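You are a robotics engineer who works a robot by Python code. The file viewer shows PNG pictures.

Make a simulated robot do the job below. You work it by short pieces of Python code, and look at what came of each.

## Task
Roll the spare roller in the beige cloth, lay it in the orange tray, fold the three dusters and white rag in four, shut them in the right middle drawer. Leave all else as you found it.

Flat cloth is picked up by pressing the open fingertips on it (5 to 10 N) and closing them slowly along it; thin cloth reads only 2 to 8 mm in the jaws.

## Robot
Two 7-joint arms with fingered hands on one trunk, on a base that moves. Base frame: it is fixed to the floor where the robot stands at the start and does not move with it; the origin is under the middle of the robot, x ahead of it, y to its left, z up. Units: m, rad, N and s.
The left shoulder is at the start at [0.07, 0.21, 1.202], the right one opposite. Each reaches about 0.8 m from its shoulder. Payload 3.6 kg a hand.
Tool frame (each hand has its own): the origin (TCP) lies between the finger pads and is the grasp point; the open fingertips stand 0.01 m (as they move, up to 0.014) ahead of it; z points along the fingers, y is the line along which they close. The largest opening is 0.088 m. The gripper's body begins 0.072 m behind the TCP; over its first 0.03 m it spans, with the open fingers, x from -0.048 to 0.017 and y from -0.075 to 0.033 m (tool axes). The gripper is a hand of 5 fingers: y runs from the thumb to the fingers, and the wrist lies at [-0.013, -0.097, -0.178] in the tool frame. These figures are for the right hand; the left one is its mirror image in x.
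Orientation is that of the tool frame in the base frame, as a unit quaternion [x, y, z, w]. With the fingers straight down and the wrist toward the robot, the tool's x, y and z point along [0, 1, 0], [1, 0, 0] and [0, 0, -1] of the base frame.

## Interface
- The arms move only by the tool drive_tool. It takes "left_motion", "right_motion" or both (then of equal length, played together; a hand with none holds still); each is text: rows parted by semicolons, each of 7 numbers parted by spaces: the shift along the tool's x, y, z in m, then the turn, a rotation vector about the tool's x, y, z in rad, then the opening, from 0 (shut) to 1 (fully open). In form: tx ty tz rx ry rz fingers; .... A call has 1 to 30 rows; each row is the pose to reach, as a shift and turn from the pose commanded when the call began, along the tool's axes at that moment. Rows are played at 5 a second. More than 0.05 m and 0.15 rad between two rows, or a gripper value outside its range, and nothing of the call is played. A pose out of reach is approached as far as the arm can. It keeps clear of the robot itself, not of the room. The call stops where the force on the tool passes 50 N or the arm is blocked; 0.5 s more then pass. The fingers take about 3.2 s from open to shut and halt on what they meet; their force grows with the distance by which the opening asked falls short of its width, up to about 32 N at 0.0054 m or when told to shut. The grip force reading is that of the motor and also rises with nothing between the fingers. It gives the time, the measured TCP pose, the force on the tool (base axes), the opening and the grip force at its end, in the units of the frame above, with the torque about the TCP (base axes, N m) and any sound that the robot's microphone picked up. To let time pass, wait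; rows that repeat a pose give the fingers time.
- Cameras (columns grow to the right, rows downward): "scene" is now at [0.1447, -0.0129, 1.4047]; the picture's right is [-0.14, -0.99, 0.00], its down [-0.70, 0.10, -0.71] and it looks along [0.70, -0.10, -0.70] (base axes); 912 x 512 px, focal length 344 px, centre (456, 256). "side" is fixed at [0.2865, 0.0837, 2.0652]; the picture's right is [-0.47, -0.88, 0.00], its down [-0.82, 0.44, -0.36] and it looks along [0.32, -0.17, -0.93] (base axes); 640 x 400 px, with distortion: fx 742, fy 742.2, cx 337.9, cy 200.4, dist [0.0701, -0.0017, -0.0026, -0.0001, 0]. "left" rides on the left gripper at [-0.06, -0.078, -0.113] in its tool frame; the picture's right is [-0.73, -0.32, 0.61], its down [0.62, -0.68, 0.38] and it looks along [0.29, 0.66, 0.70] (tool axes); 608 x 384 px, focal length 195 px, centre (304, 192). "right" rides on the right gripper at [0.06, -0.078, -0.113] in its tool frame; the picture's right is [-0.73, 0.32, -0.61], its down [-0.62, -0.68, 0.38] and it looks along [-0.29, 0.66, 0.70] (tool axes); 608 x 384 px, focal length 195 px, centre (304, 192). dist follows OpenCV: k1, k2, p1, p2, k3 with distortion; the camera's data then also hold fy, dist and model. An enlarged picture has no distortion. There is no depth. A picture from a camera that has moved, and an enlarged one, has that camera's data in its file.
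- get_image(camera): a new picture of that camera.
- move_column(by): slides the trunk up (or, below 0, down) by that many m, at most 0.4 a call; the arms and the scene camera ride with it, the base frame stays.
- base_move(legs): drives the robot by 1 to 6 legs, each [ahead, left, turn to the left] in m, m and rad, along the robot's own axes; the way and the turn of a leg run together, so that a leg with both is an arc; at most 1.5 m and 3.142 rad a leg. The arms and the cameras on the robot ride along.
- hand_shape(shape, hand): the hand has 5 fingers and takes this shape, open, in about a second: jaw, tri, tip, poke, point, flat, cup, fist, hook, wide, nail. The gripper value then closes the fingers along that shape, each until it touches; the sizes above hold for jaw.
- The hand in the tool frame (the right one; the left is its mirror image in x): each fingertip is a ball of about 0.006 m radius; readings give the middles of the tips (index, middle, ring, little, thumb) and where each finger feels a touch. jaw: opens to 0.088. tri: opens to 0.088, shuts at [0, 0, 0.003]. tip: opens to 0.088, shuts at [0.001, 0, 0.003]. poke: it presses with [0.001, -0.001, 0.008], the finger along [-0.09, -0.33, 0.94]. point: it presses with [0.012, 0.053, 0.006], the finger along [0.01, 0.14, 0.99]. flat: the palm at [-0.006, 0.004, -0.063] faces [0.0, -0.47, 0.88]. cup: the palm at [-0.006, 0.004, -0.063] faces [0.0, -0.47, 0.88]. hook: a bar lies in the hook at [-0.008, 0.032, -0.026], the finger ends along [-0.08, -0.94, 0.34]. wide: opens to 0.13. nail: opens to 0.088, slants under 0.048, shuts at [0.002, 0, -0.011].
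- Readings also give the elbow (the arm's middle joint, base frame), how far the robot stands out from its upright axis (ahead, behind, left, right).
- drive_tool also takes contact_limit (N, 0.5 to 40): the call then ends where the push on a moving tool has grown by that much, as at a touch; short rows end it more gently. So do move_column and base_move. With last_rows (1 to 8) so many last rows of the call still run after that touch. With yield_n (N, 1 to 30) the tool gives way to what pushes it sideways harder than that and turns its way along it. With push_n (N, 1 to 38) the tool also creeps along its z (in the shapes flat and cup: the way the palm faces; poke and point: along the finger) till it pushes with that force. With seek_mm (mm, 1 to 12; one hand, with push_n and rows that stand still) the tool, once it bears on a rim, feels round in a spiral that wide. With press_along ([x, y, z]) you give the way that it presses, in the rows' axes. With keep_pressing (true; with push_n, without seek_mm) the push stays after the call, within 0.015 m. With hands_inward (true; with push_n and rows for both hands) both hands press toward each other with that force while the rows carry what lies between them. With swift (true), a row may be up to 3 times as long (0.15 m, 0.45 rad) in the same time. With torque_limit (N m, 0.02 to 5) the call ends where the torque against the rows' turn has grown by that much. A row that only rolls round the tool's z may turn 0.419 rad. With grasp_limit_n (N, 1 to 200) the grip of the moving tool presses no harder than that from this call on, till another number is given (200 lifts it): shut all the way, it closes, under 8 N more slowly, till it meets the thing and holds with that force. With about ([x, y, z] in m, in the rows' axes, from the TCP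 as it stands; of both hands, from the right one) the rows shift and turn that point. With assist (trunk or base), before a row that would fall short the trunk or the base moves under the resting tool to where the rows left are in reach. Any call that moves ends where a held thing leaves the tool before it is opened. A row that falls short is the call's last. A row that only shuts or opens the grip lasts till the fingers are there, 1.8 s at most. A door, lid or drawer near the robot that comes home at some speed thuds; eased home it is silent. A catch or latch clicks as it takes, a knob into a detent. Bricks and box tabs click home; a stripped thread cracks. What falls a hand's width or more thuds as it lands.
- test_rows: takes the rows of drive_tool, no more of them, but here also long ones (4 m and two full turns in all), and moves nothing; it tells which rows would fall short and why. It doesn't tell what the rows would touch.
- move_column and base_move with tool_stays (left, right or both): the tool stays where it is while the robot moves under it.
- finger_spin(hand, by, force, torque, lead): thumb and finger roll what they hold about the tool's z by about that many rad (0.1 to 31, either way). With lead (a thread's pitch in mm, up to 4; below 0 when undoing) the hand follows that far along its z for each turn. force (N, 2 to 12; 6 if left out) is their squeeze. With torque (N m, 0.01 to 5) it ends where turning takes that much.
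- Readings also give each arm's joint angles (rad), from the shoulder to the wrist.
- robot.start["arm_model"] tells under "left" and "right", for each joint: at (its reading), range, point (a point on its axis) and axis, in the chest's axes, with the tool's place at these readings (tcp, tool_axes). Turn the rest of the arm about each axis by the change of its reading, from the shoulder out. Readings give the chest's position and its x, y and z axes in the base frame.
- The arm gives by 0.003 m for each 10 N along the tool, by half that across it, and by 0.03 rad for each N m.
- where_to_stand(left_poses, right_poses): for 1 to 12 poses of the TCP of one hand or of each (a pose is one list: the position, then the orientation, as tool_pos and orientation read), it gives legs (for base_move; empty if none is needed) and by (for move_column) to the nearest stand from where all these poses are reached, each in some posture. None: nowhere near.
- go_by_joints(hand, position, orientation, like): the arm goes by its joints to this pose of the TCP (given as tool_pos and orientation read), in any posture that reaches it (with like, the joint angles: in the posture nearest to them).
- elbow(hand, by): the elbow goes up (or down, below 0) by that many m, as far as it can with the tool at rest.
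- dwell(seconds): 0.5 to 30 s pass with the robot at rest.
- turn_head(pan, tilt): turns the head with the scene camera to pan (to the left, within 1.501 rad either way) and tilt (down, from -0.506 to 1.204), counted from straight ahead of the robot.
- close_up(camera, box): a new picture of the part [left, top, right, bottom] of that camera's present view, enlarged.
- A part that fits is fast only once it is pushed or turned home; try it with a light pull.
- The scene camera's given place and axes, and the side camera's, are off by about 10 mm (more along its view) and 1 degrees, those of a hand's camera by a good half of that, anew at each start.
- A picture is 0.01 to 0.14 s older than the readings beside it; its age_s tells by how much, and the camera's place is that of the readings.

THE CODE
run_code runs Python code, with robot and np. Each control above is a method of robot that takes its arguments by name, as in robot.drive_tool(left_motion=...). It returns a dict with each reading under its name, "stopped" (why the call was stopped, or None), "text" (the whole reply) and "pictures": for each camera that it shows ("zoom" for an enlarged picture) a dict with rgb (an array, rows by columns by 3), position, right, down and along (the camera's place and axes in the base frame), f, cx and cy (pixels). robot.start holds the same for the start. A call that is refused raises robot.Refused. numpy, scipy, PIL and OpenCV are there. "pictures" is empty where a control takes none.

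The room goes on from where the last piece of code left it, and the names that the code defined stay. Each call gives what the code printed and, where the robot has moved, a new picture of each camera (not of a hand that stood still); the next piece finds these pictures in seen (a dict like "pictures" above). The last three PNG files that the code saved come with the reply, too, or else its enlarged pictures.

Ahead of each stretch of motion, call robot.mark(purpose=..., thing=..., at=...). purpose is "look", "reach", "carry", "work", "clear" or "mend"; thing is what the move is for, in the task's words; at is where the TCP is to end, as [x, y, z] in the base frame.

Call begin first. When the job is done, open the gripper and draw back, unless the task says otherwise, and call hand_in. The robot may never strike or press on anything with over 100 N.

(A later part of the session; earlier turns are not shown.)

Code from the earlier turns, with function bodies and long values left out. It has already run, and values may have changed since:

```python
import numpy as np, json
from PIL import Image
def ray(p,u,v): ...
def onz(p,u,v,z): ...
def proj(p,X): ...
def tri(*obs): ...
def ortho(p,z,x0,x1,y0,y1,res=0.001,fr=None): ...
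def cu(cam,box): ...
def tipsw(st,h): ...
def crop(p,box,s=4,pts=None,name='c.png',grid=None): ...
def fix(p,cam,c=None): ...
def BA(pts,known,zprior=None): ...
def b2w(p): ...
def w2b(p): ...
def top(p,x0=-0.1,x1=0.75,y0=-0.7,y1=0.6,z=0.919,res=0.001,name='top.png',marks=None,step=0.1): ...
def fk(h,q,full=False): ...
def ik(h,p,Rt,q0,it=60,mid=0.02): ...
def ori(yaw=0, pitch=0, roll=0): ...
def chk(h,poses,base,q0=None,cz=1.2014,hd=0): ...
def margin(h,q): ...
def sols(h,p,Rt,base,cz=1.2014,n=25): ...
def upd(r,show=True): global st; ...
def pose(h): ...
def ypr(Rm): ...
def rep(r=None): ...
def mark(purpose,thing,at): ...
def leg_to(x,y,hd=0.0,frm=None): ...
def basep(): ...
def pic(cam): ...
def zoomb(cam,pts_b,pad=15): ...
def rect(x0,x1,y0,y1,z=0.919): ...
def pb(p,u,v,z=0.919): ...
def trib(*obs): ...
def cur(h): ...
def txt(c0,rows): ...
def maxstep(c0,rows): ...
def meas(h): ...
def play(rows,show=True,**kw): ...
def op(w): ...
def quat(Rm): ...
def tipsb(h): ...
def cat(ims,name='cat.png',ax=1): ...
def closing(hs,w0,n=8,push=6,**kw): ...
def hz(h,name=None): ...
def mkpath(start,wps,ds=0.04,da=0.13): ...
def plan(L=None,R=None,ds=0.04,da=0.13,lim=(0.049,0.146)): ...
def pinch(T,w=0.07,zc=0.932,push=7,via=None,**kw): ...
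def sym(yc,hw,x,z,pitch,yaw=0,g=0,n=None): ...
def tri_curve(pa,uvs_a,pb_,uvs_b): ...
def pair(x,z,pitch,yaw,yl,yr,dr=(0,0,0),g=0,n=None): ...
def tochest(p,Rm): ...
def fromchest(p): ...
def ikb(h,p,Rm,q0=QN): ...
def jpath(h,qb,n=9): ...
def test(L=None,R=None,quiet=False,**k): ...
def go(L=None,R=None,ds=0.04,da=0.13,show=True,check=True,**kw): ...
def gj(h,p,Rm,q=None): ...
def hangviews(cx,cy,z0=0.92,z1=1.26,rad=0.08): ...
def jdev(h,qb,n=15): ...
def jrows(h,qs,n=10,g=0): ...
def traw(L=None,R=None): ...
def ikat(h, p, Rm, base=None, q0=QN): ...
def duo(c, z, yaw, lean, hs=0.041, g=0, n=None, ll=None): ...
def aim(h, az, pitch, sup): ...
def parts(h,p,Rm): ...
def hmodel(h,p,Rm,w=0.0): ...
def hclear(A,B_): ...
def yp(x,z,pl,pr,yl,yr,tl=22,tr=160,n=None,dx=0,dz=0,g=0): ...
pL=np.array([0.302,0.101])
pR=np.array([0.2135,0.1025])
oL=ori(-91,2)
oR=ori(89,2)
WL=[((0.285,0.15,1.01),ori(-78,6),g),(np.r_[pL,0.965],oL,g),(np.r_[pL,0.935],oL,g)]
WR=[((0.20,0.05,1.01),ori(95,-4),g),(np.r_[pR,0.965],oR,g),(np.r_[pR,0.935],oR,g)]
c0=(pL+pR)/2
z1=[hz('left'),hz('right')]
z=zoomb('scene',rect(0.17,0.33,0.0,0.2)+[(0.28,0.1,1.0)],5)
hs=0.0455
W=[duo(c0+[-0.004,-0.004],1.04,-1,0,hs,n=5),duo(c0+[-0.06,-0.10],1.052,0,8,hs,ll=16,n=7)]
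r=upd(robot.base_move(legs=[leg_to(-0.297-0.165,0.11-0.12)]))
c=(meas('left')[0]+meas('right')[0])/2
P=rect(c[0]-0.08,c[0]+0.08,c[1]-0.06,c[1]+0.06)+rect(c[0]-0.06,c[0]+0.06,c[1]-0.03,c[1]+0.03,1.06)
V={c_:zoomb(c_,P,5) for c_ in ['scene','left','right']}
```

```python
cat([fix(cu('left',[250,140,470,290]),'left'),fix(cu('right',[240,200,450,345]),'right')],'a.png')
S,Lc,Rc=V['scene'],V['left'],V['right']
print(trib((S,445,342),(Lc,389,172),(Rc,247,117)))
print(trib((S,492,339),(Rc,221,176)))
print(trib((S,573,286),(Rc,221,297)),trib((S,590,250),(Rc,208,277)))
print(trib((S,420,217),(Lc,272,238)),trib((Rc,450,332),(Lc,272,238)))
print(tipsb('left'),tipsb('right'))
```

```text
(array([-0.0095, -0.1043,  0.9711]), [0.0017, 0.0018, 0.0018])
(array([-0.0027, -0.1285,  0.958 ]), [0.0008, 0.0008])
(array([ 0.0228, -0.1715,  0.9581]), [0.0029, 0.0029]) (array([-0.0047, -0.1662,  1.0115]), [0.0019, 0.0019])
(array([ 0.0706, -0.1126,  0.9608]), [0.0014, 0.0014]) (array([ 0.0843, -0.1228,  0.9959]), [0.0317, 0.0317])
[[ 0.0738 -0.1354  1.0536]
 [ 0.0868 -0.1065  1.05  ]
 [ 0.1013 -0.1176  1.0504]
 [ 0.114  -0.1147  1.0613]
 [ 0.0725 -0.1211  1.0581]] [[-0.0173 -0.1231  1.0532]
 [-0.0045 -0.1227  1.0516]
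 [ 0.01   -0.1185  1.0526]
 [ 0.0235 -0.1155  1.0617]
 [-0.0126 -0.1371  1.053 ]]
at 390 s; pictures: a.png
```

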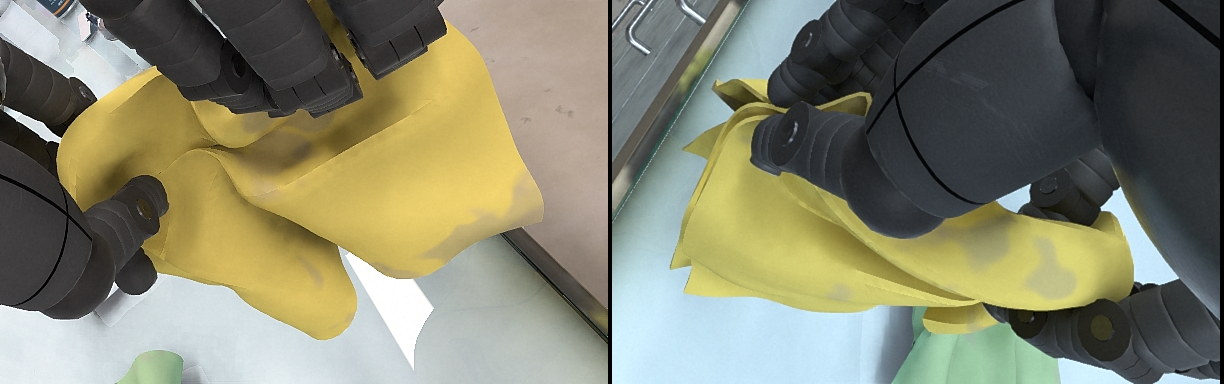

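```python
hs=0.049; xc=0.036
W=[duo((xc,-0.122),1.035,0,10,hs,ll=20,n=3),duo((xc,-0.115),1.015,0,14,hs,ll=26,n=2),duo((xc,-0.08),0.985,0,22,hs,ll=34,n=4),duo((xc,-0.04),0.962,0,30,hs,ll=40,n=4),duo((xc,-0.008),0.946,0,35,hs,ll=43,n=4)]
if test([x[0] for x in W],[x[1] for x in W]):
    mark('work','yellow duster',W[-1][1][0])
    r=go([x[0] for x in W],[x[1] for x in W])
    P=rect(-0.04,0.11,-0.13,0.04)
    V={c:zoomb(c,P,5) for c in ['scene','side','left','right']}
    Image.fromarray(V['scene']['rgb']).save('a.png'); cat([V['left'],V['right']],'b.png')
```

```text
17 rows: every row is in reach
t=394.6 stop=None base=[-0.462 -0.008 -0.002] cz=1.200
  L p=[ 0.0845 -0.0074  0.9456] ypr=[-90.1  43.    0. ] w=0.0064 g=32.3 F=[-2.4  0.7 -0.3] q=[0.96, 0.51, -1.12, 1.21, 2.45, -0.96, -1.55]
  R p=[-0.0135 -0.0079  0.9459] ypr=[ 90.3 -35.1   0.1] w=0.0000 g=32.6 F=[ 0.2 -2.4 -0.1] q=[1.82, 0.15, -2.05, 1.6, 1.84, -1.11, -0.25]
  | left joints allow a turn about the tool's z of: [0.524, -1.396] | right joints allow a turn about the tool's z of: [1.571, -0.698]
at 395 s; pictures: scene, right, left, side, a.png, b.png
```

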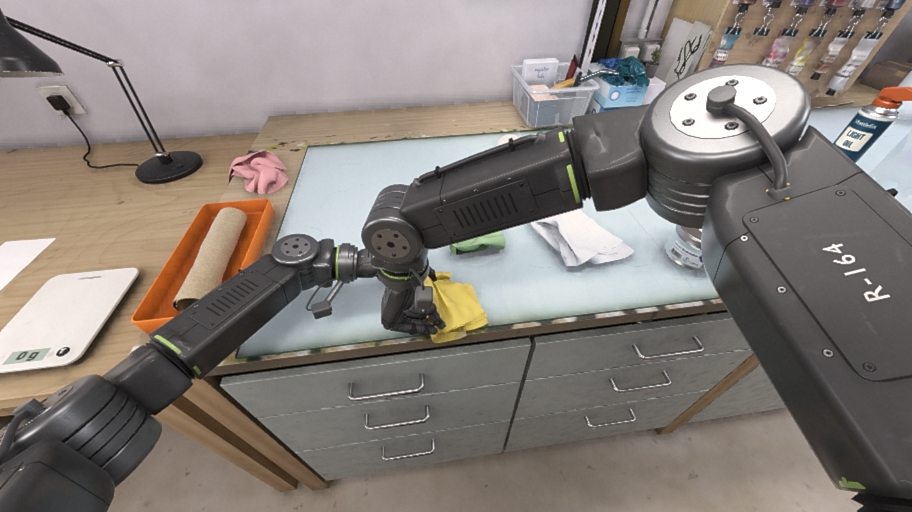

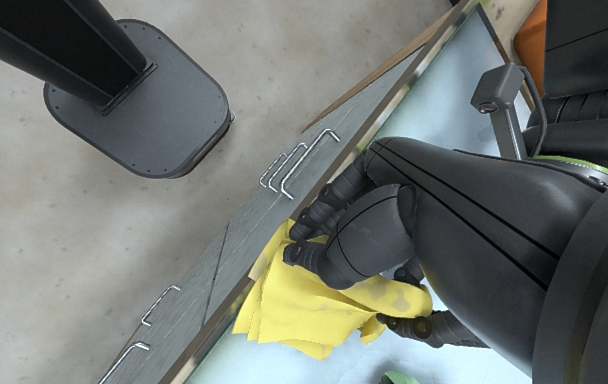

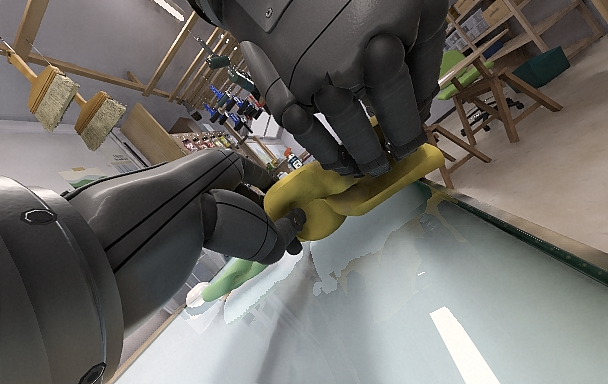

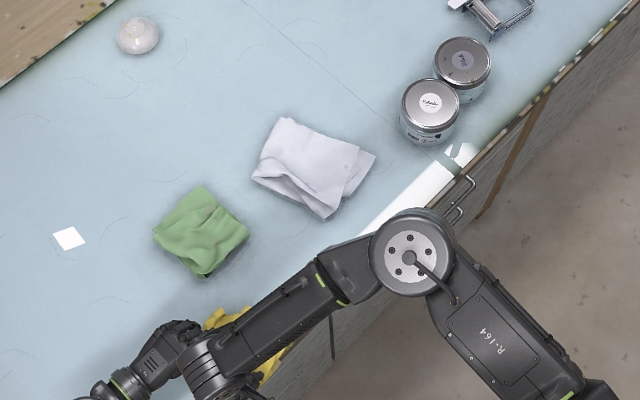

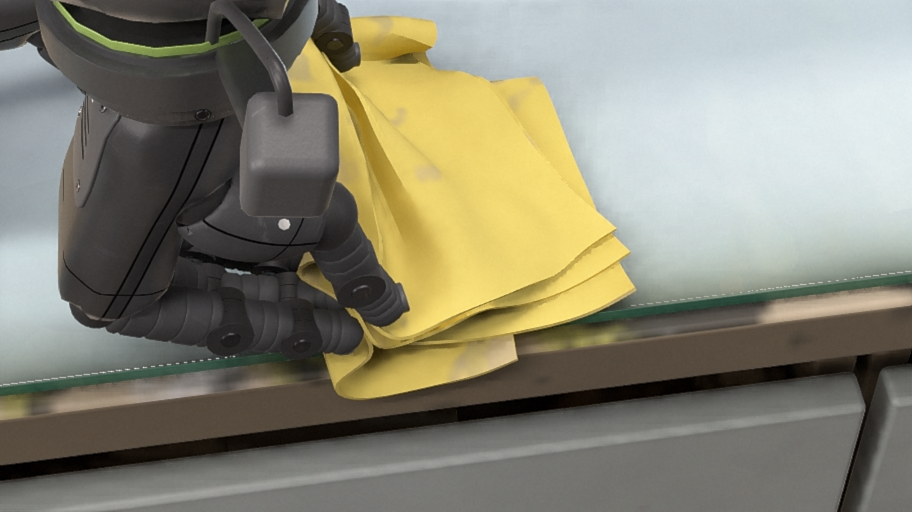

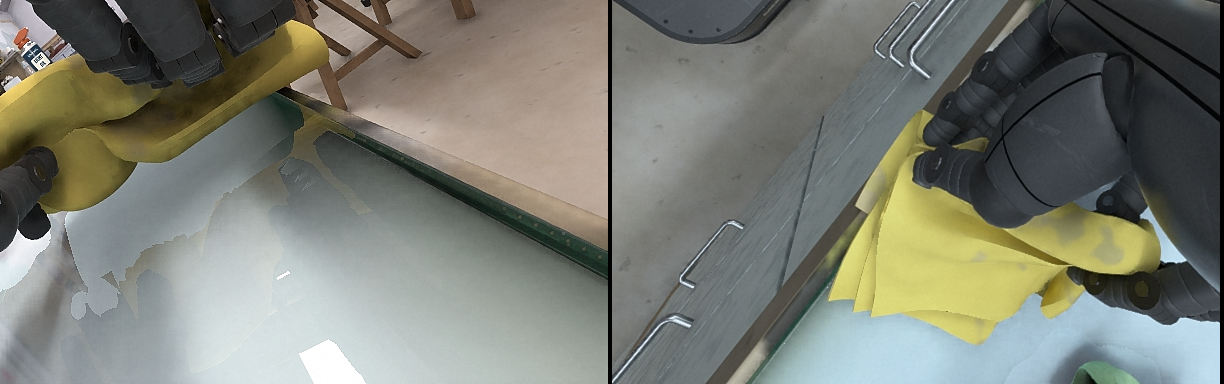

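```python
W=[duo((xc+0.002,0.008),0.952,0,35,hs,ll=43,n=2),duo((xc+0.003,0.026),0.945,0,35,hs,ll=43,n=3)]
r=go([x[0] for x in W],[x[1] for x in W],show=False)
P=rect(-0.04,0.11,-0.10,0.07)
z1=zoomb('scene',P,5)
g=op(0.026); xc=0.039
W=[duo((xc,0.027),0.948,0,35,hs,ll=43,g=g,n=2),duo((xc,0.08),0.953,0,35,hs+0.001,ll=42,g=g,n=4),duo((xc,0.105),0.98,0,28,hs+0.004,ll=36,g=op(0.03),n=2)]
WL=[x[0] for x in W]+[((0.12,0.17,1.03),ori(-62,30),op(0.03),4)]
WR=[x[1] for x in W]+[((0.02,0.10,1.09),ori(65,-5),op(0.03),4)]
mark('clear','yellow duster',WR[-1][0])
r=go(WL,WR)
V={c:zoomb(c,P,5) for c in ['scene','side','left','right']}
Image.fromarray(z1['rgb']).save('a.png'); Image.fromarray(V['scene']['rgb']).save('b.png'); cat([V['left'],V['side']],'c.png')
```

```text
t=399.4 stop=None base=[-0.462 -0.007 -0.002] cz=1.199
  L p=[0.1193 0.1704 1.0292] ypr=[-61.7  30.3  -0.3] w=0.0291 g=0.0 F=[-1.3 -0.  -0.5] q=[1.14, 1.01, -1.17, 1.58, 2.23, -0.7, -0.98]
  R p=[0.0199 0.0997 1.0898] ypr=[64.9 -4.8  0.2] w=0.0294 g=0.0 F=[-0.6 -0.8 -0.6] q=[1.8, 0.22, -1.62, 1.58, 1.66, -1.03, 0.25]
  | left joints allow a turn about the tool's z of: [0.873, -0.349] | right joints allow a turn about the tool's z of: [1.571, -1.047]
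at 400 s; pictures: scene, right, left, side, a.png, b.png, c.png
```

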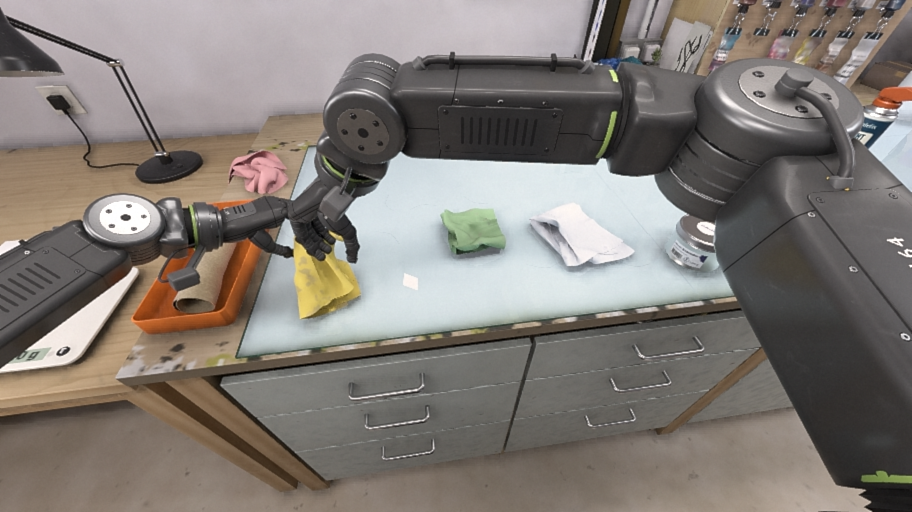

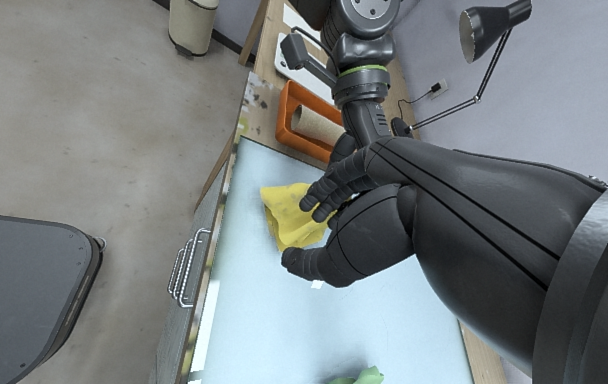

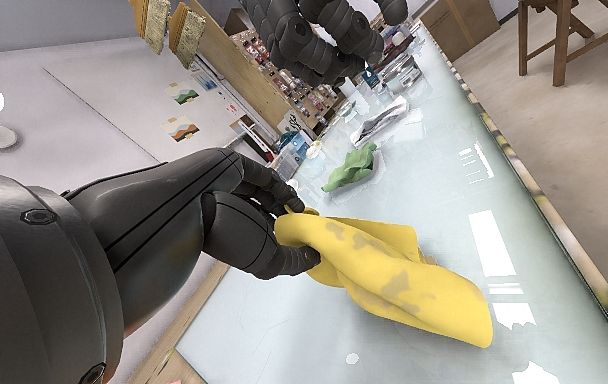

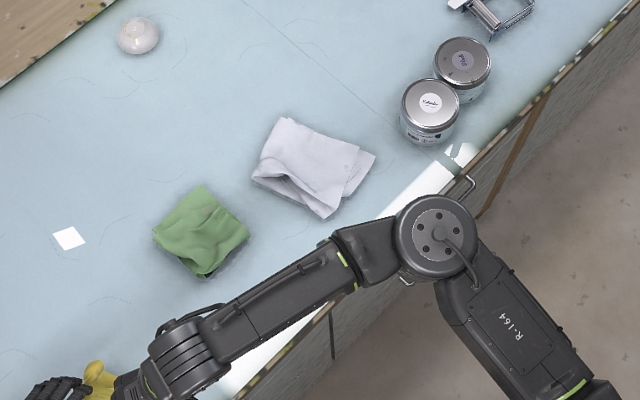

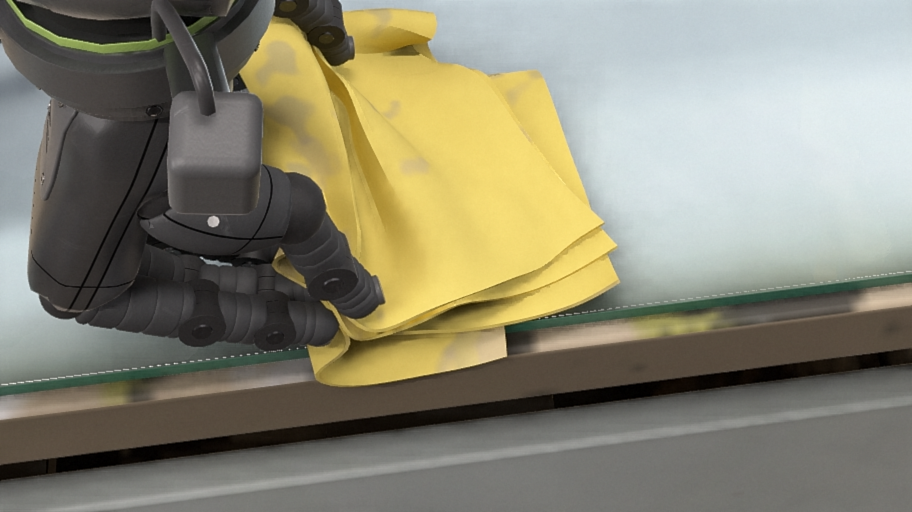

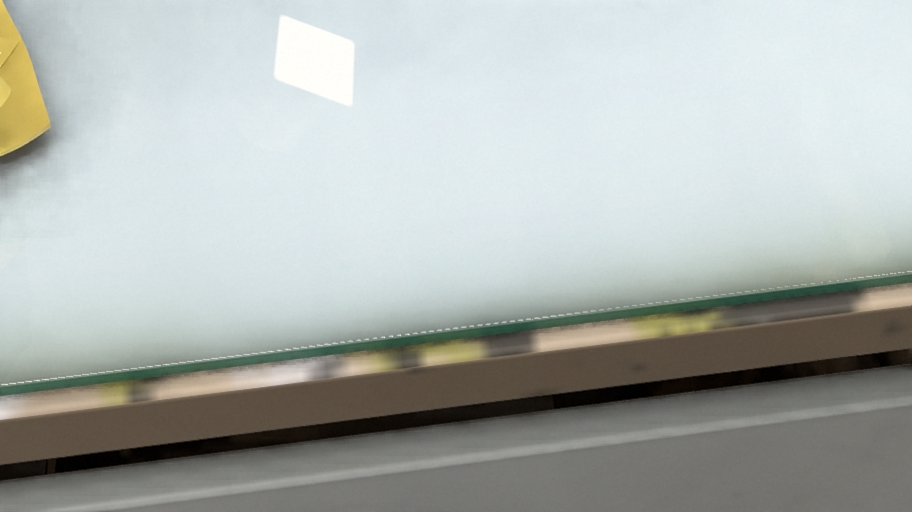

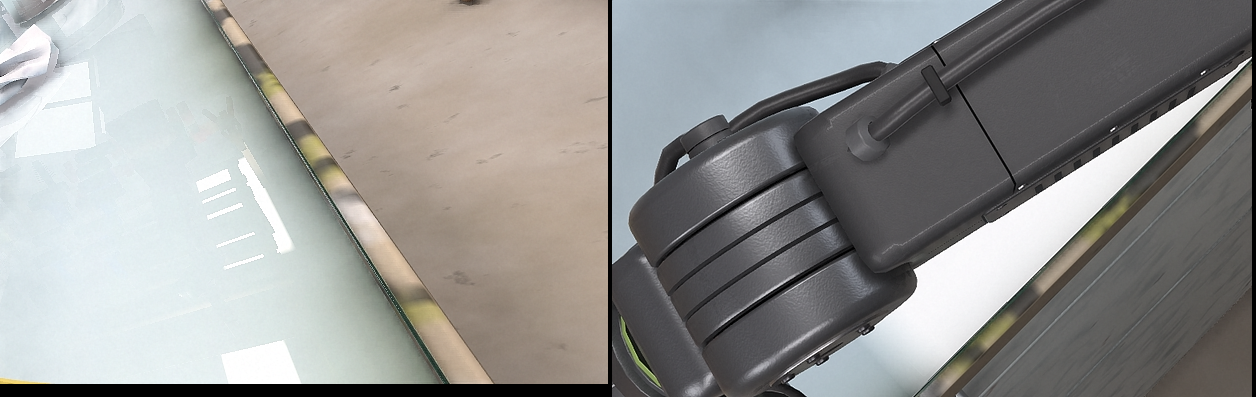

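```python
print(tipsb('left')); print([l for l in r['text'].split('\n') if 'touch' in l or 'finger' in l])
zl=fix(cu('left',[220,160,380,300]),'left'); P=rect(0.03,0.17,0.09,0.22)+rect(0.08,0.16,0.12,0.2,1.07)
zs=zoomb('scene',P,3); zr=zoomb('right',P,3); zd=fix(cu('side',[20,330,140,400]),'side')
cat([zl,zr],'a.png'); Image.fromarray(zs['rgb']).save('b.png'); Image.fromarray(zd['rgb']).save('c.png')
print(proj(zl,b2w(tipsb('left'))))
```

```text
[[0.1251 0.1508 1.0365]
 [0.136  0.1578 1.0367]
 [0.1479 0.1646 1.0388]
 [0.1583 0.1751 1.0488]
 [0.1105 0.1851 1.0155]]
['left_fingertips: [[-0.0042, 0.021, 0.0038], [0.0087, 0.0202, 0.0031], [0.0224, 0.021, 0.001], [0.0365, 0.0223, -0.0099], [-0.0008, -0.0216, 0.0032]]', 'right_fingertips: [[0.0053, 0.0209, 0.004], [-0.0095, 0.0215, 0.003], [-0.0231, 0.0218, 0.0001], [-0.0352, 0.0236, -0.0104], [-0.0005, -0.022, 0.0024]]']
[[298.9356 129.0232]
 [268.3435 155.4128]
 [232.664  177.2074]
 [175.4798 190.8355]
 [339.4209 259.739 ]]
at 400 s; pictures: a.png, b.png, c.png
```

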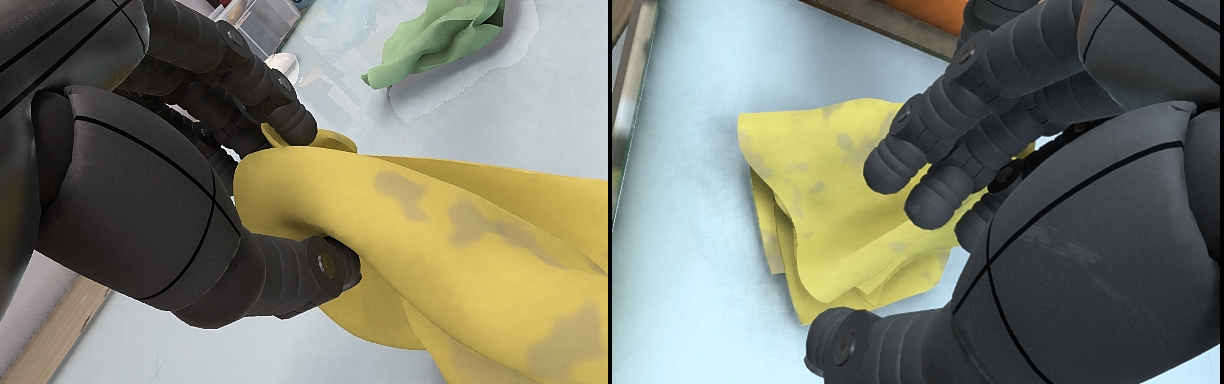

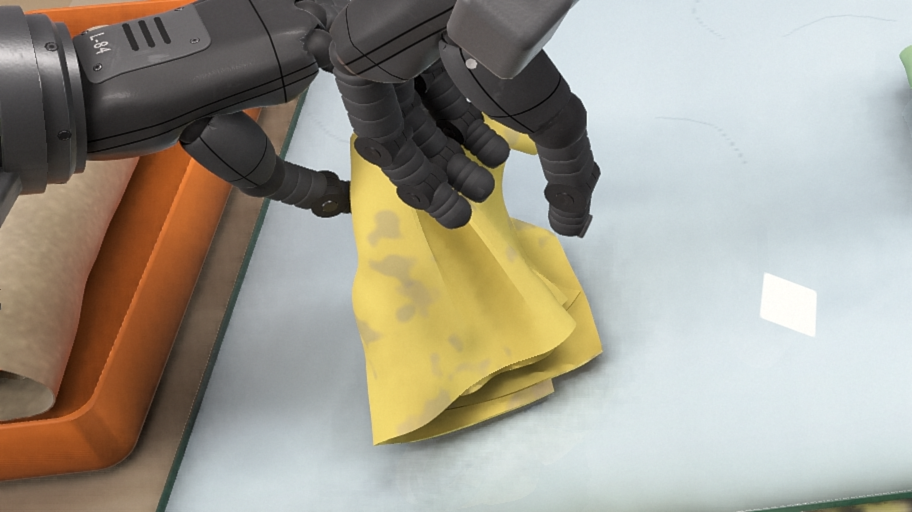

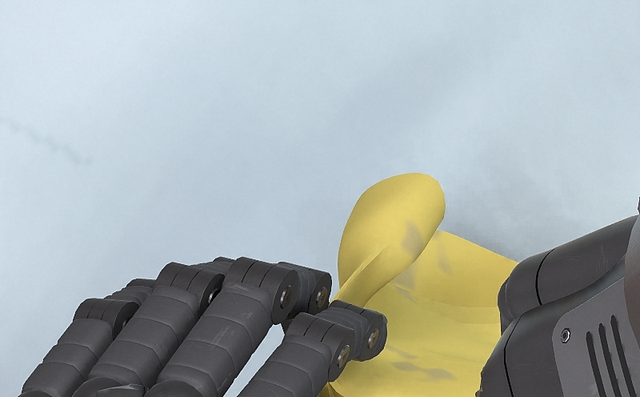

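```python
mark('mend','yellow duster',(0.175,0.165,0.952))
WL=[((0.145,0.168,0.995),ori(-66,24),op(0.03),4),((0.172,0.165,0.953),ori(-70,18),op(0.034),5)]
WR=[((0.04,0.06,1.06),ori(68,0),op(0.02),4),((0.05,0.04,1.03),ori(70,4),op(0.012),5)]
r=go(WL,WR)
P=rect(0.03,0.21,0.07,0.22)+rect(0.15,0.2,0.12,0.2,0.98)
V={c:zoomb(c,P,3) for c in ['scene','side','left','right']}
Image.fromarray(V['scene']['rgb']).save('a.png'); cat([V['left'],V['right']],'b.png'); Image.fromarray(V['side']['rgb']).save('c.png')
```

```text
t=402.1 stop=None base=[-0.462 -0.008 -0.002] cz=1.199
  L p=[0.1727 0.1653 0.9531] ypr=[-69.7  17.9   0. ] w=0.0325 g=0.1 F=[-0.9  0.1 -0.4] q=[1.22, 0.69, -1.26, 1.06, 2.16, -0.98, -1.19]
  R p=[0.0498 0.0395 1.0297] ypr=[70.   3.9 -0.1] w=0.0129 g=0.1 F=[-0.6 -0.   0.9] q=[1.63, 0.46, -1.64, 1.68, 1.62, -0.81, -0.01]
  | left joints allow a turn about the tool's z of: [0.349, -0.524] | right joints allow a turn about the tool's z of: [2.443, -1.047]
at 402 s; pictures: scene, right, left, side, a.png, b.png, c.png
```

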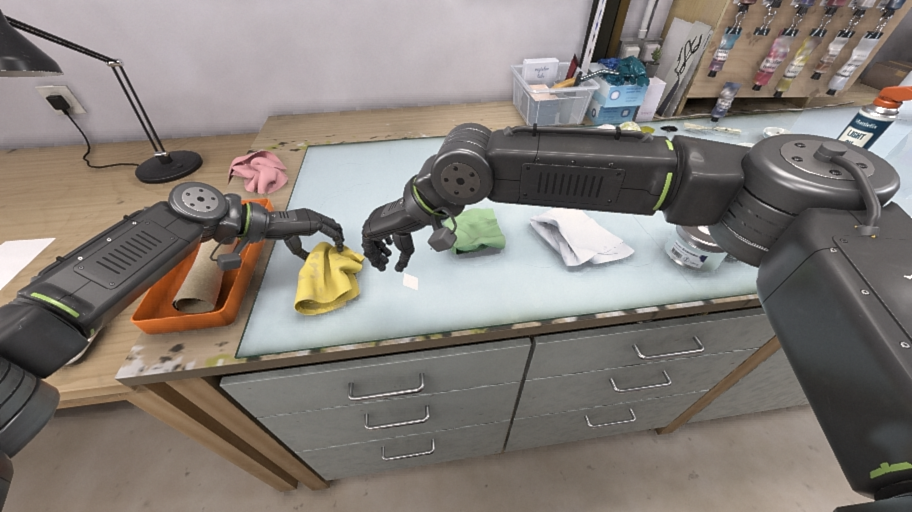

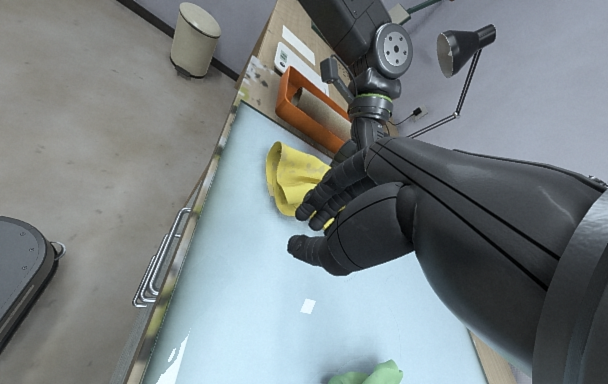

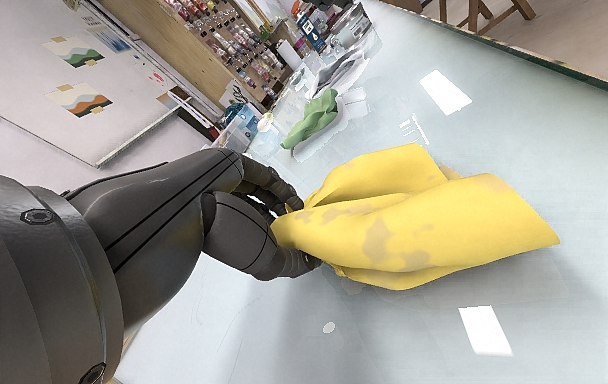

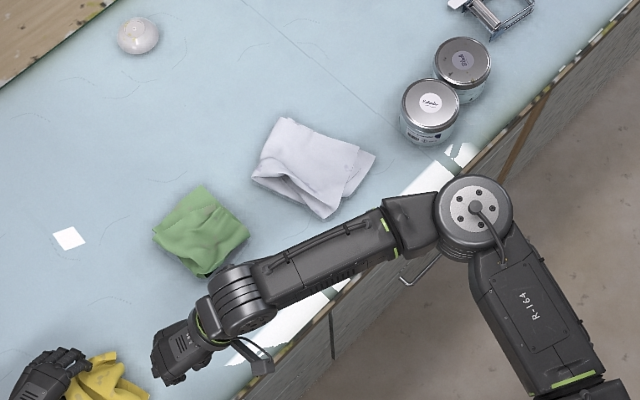

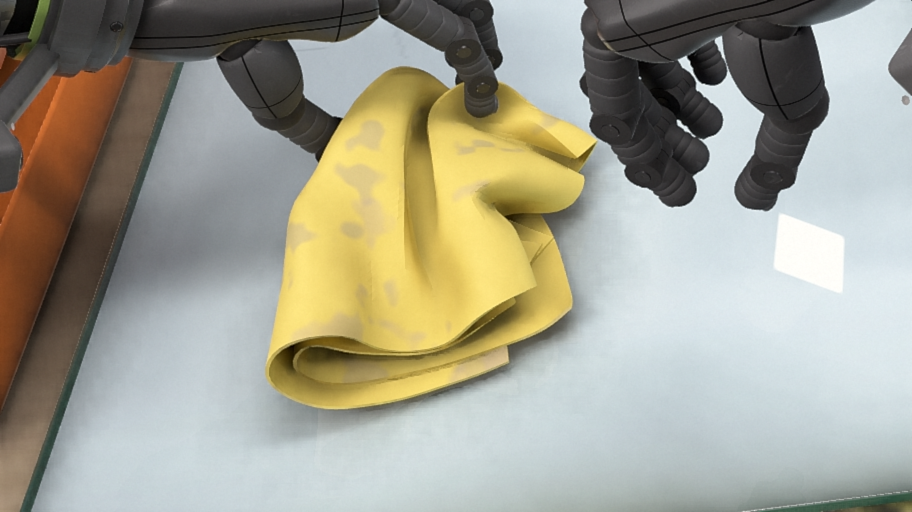

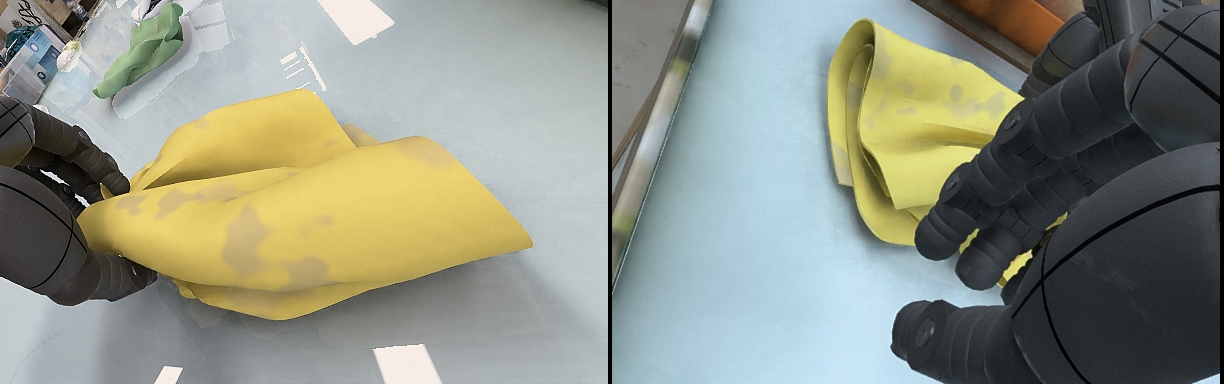

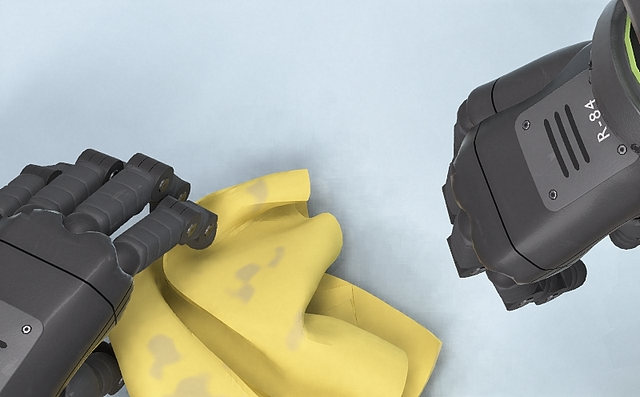

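```python
S,Lc,Rc,D_=V['scene'],V['left'],V['right'],V['side']
print('c1',trib((S,537,287),(Lc,311,89),(Rc,286,208)))
print('c2',trib((S,515,300),(Rc,294,209)))
print('c3',trib((S,573,306),(D_,443,342)))
print('c4',trib((S,508,362),(Rc,228,183)))
print('lobe',trib((S,597,141),(D_,309,169)),trib((S,580,170),(D_,310,200)),trib((S,583,190),(D_,342,232)))
print('loop',trib((S,267,365),(Rc,250,20),(Lc,532,243)))
P=rect(0.04,0.10,0.09,0.15,0.92)+rect(0.04,0.10,0.09,0.15,0.965)
Z={c:zoomb(c,P,2) for c in ['scene','right']}
Image.fromarray(Z['scene']['rgb']).save('a.png'); Image.fromarray(Z['right']['rgb']).save('b.png')
```

```text
c1 (array([0.0873, 0.1171, 0.942 ]), [0.0021, 0.0075, 0.0055])
c2 (array([0.1116, 0.1336, 0.916 ]), [0.0034, 0.0034])
c3 (array([0.0901, 0.1067, 0.9289]), [0.0003, 0.0003])
c4 (array([0.0728, 0.1305, 0.9229]), [0.0007, 0.0007])
lobe (array([0.1757, 0.101 , 0.9299]), [0.0003, 0.0003]) (array([0.1693, 0.1092, 0.9207]), [0.0004, 0.0004]) (array([0.1485, 0.1064, 0.9298]), [0.0009, 0.0009])
loop (array([0.0604, 0.2058, 0.9499]), [0.0018, 0.0008, 0.0012])
at 402 s; pictures: a.png, b.png
```

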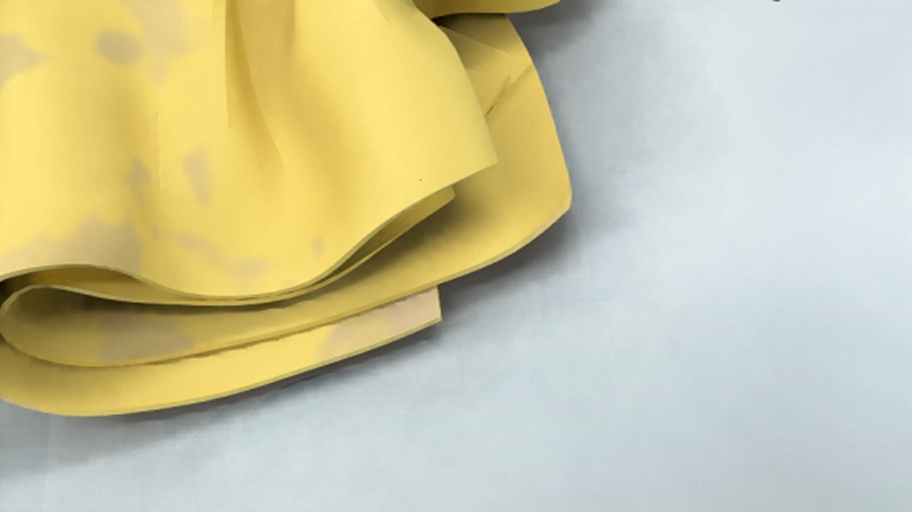

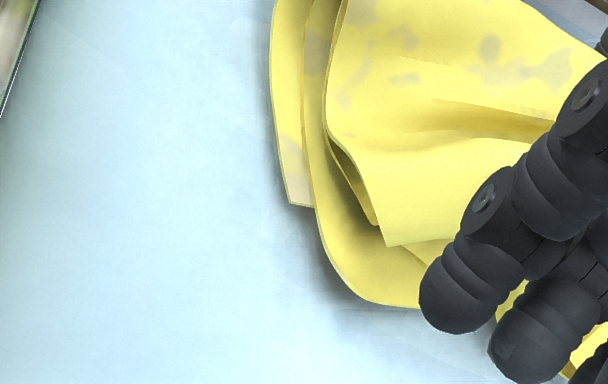

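```python
c1,e=trib((Z['scene'],497,163),(Z['right'],387,246)); print(c1,e)
c2,e=trib((Z['scene'],455,196),(Z['right'],373,225)); print(c2,e)
print(tri_curve(Z['scene'],[(470,172),(420,198),(370,237),(320,277),(250,295)],Z['right'],[(387,246),(378,215),(362,178),(345,155),(328,138),(326,110),(333,70),(343,10)]))
print(tri_curve(Z['scene'],[(570,205),(520,247),(470,272),(400,298)],Z['right'],[(420,308),(370,302),(340,275),(320,235),(310,185),(302,130),(303,60)]))
print(tri_curve(Z['scene'],[(483,120),(470,80),(450,40)],Lc,[(311,89),(270,98),(230,108),(190,122),(165,145)]))
```

```text
[0.0947 0.1186 0.9377] [0.0004, 0.0004]
[0.0934 0.1273 0.9316] [0.0006, 0.0006]
[[0.0677 0.1148 0.9664 0.    ]
 [0.0764 0.1273 0.951  0.    ]
 [0.0759 0.1377 0.9428 0.    ]
 [0.0781 0.1494 0.9309 0.    ]
 [0.1036 0.1734 0.8972 0.    ]]
[[0.082  0.1047 0.9382 0.    ]
 [0.0851 0.1166 0.9251 0.0004]
 [0.1044 0.1332 0.8957 0.    ]
 [0.1498 0.1646 0.8344 0.    ]]
[[0.0977 0.1194 0.9455 0.0001]
 [0.1042 0.1213 0.9493 0.    ]
 [0.1102 0.1243 0.9537 0.0001]]
at 402 s; pictures: none, as the robot has not moved
```

```python
oA=ori(75,42); g=op(0.03)
mark('mend','yellow duster',(0.108,0.138,0.949))
r=go(None,[((0.085,0.06,0.985),ori(74,28),g,3),((0.097,0.088,0.953),oA,g,3)])
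zr=hz('right'); P=rect(0.07,0.19,0.08,0.16,0.92)+[(0.12,0.12,0.97)]
zs=zoomb('scene',P,2); zd=fix(cu('side',[60,335,170,400]),'side')
Image.fromarray(zr['rgb']).save('a.png'); Image.fromarray(zs['rgb']).save('b.png')
print(proj(zr,b2w(np.array([c1,c2,[0.0901,0.1067,0.9289],[0.1757,0.101,0.9299]]))))
```

```text
t=404.1 stop=None base=[-0.462 -0.008 -0.002] cz=1.199
  L p=[0.1726 0.1648 0.9533] ypr=[-70.2  18.    0. ] w=0.0330 g=0.1 F=[-1.2  0.1  0. ] q=[1.22, 0.69, -1.26, 1.05, 2.17, -0.99, -1.2]
  R p=[0.0973 0.0883 0.953 ] ypr=[75.1 41.8 -0. ] w=0.0311 g=0.0 F=[-0.8  1.1  1.3] q=[0.92, 0.36, -1.13, 1.37, 2.04, -0.51, -1.14]
  | right joints allow a turn about the tool's z of: [0.175, -1.396]
[[202.2084 219.9752]
 [183.2052 217.6482]
 [182.4304 253.2925]
 [345.7564 347.3668]]
at 404 s; pictures: scene, right, side, a.png, b.png
```

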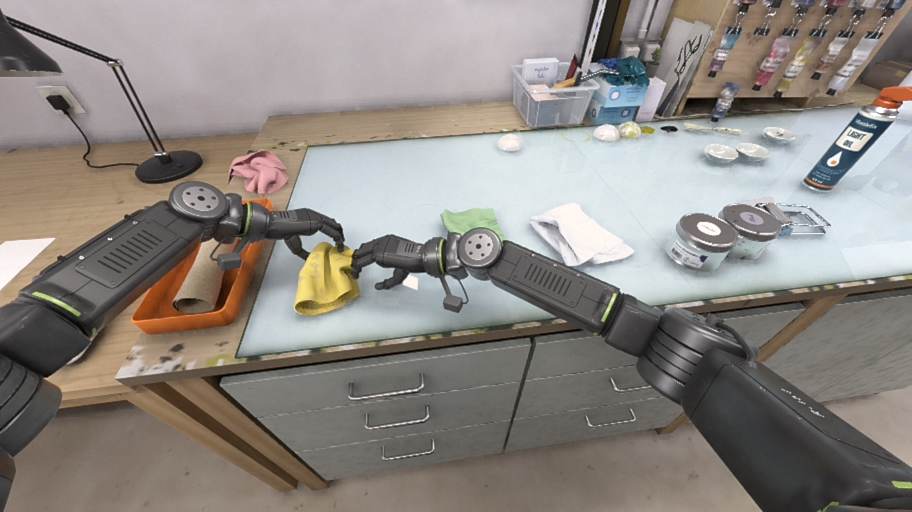

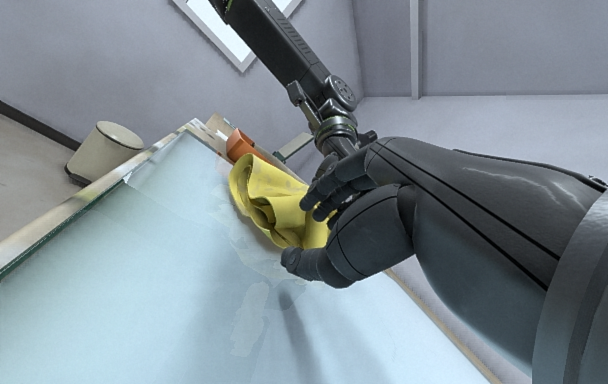

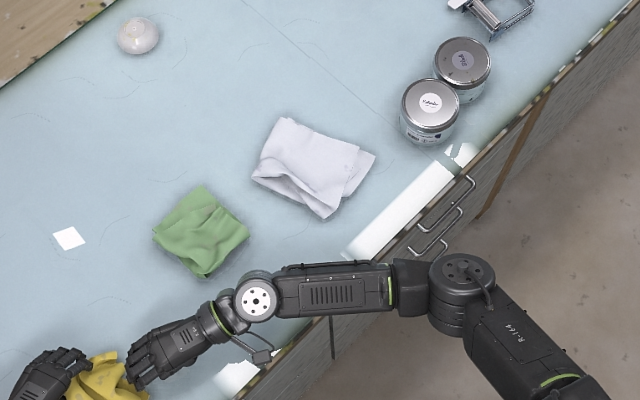

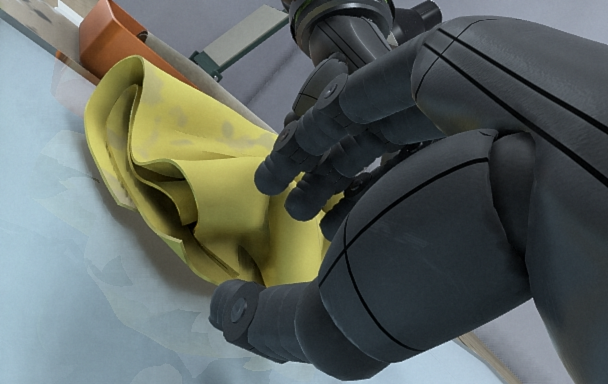

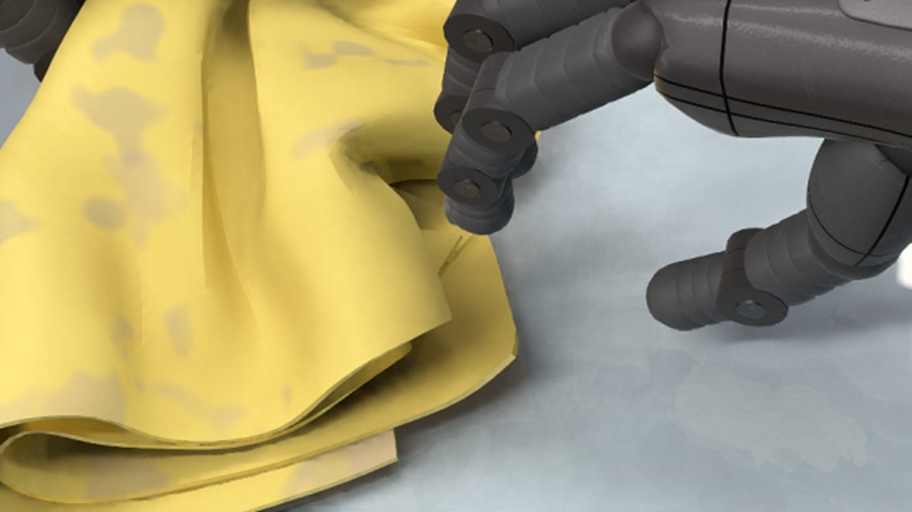

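```python
zr=fix(cu('right',[245,190,315,255]),'right'); Image.fromarray(zr['rgb']).resize((1216,768),Image.LANCZOS).save('a.png')
print(proj(zr,b2w(np.array([c1,c2,[0.0901,0.1067,0.9289]])))*2)
```

```text
[[579.5348 373.9821]
 [485.9859 362.5269]
 [482.1717 537.9971]]
at 404 s; pictures: a.png
```

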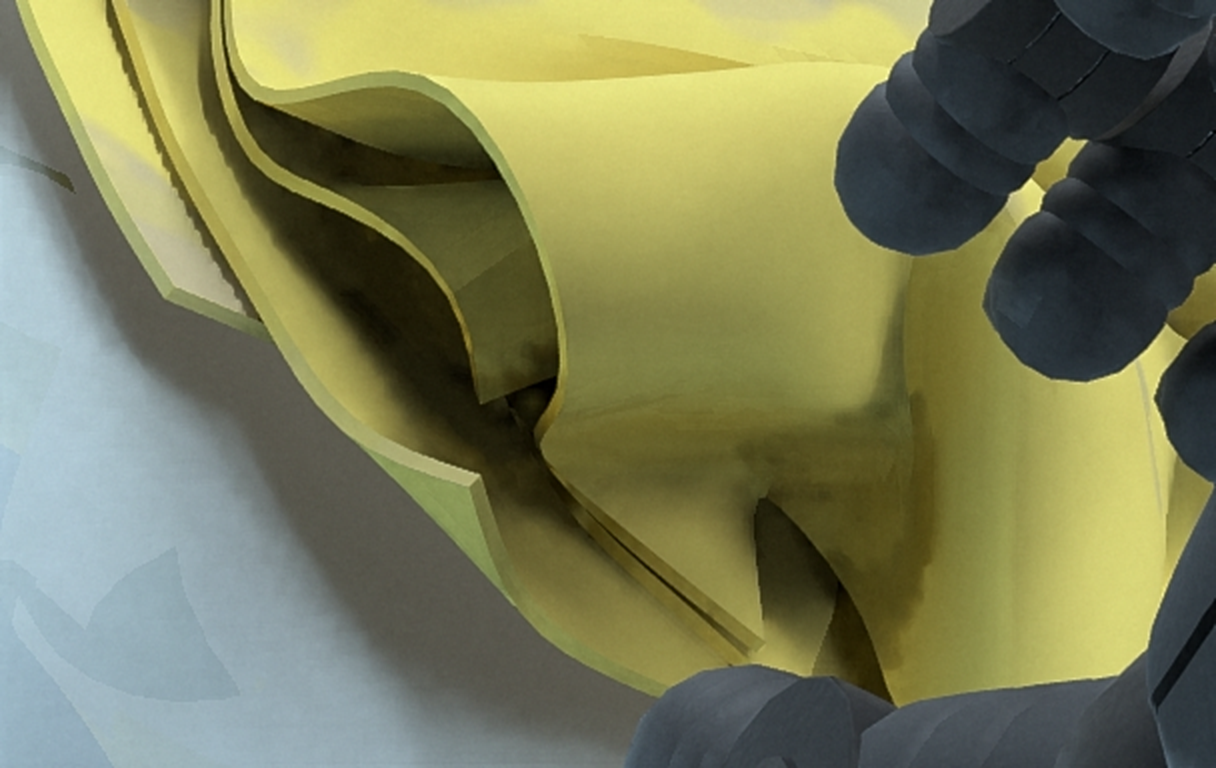

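```python
c3,e=trib((zs,516,354),(zr,237,239)); print('c3',c3,e)
print('near edge',tri_curve(zs,[(490,375),(450,405),(400,425),(340,443)],zr,[(237,239),(200,225),(170,207),(145,180),(110,125),(75,55),(60,5)]))
print('hem',tri_curve(zs,[(515,325),(505,285),(495,250)],zr,[(237,239),(243,270),(258,302),(290,330),(332,347)]))
print('curl',tri_curve(zs,[(450,322),(410,340),(360,370),(320,405)],zr,[(270,222),(280,190),(278,150),(260,100),(240,62),(205,37),(160,42),(130,47)]))
print('c1 true',trib((zs,462,238),(zr,381,322)))
print('c4',trib((zs,397,461),(zr,83,148)))
```

```text
c3 [0.0864 0.1061 0.9326] [0.0003, 0.0003]
near edge [[0.085  0.1117 0.9293 0.    ]
 [0.0811 0.1197 0.9263 0.    ]
 [0.0786 0.1294 0.9249 0.    ]
 [0.077  0.141  0.9236 0.    ]]
hem [[0.1018 0.1089 0.9238 0.    ]
 [0.1138 0.1117 0.9228 0.    ]
 [0.1197 0.1148 0.9227 0.0031]]
curl [[0.0953 0.119  0.9344 0.    ]
 [0.0822 0.1231 0.9456 0.    ]
 [0.0764 0.132  0.9453 0.    ]
 [0.0749 0.141  0.9382 0.    ]]
c1 true (array([0.1249, 0.1203, 0.9262]), [0.0, 0.0])
c4 (array([0.072 , 0.13  , 0.9226]), [0.0002, 0.0002])
at 404 s; pictures: none, as the robot has not moved
```

```python
WL=[((0.172,0.165,0.96),ori(-70,16),op(0.034),1),((0.155,0.16,1.08),ori(-55,4),op(0.045),5),((0.13,0.13,1.215),ori(-45,4),op(0.045),6)]
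WR=[((0.09,0.065,0.965),ori(72,38),op(0.028),1),((0.085,0.0,1.0),ori(40,22,20),op(0.028),5),((0.085,-0.03,1.02),ori(12,10,38),op(0.028),6)]
if test(WL,WR):
    mark('mend','yellow duster',WL[-1][0])
    r=go(WL,WR); upd(robot.dwell(seconds=2),False)
    V=hangviews(0.13,0.12,z1=1.22,rad=0.09)
```

```text
12 rows: every row is in reach
t=407.7 stop=None base=[-0.462 -0.009 -0.002] cz=1.199
  L p=[0.1301 0.129  1.2148] ypr=[-44.9   3.8   0. ] w=0.0445 g=0.0 F=[ 0.  -0.3 -1. ] q=[1.9, 0.71, -1.48, 1.42, 1.8, -1.2, -0.03]
  R p=[ 0.0843 -0.0306  1.0202] ypr=[11.8 10.1 38. ] w=0.0305 g=0.0 F=[-0.9  1.2  0.8] q=[1.3, 0.79, -1.44, 1.91, 0.94, -0.61, 1.29]
  | left joints allow a turn about the tool's z of: [0.698, -1.745] | right joints allow a turn about the tool's z of: [2.443, -0.175]
at 410 s; pictures: scene, right, left, side, a.png, b.png, c.png
```

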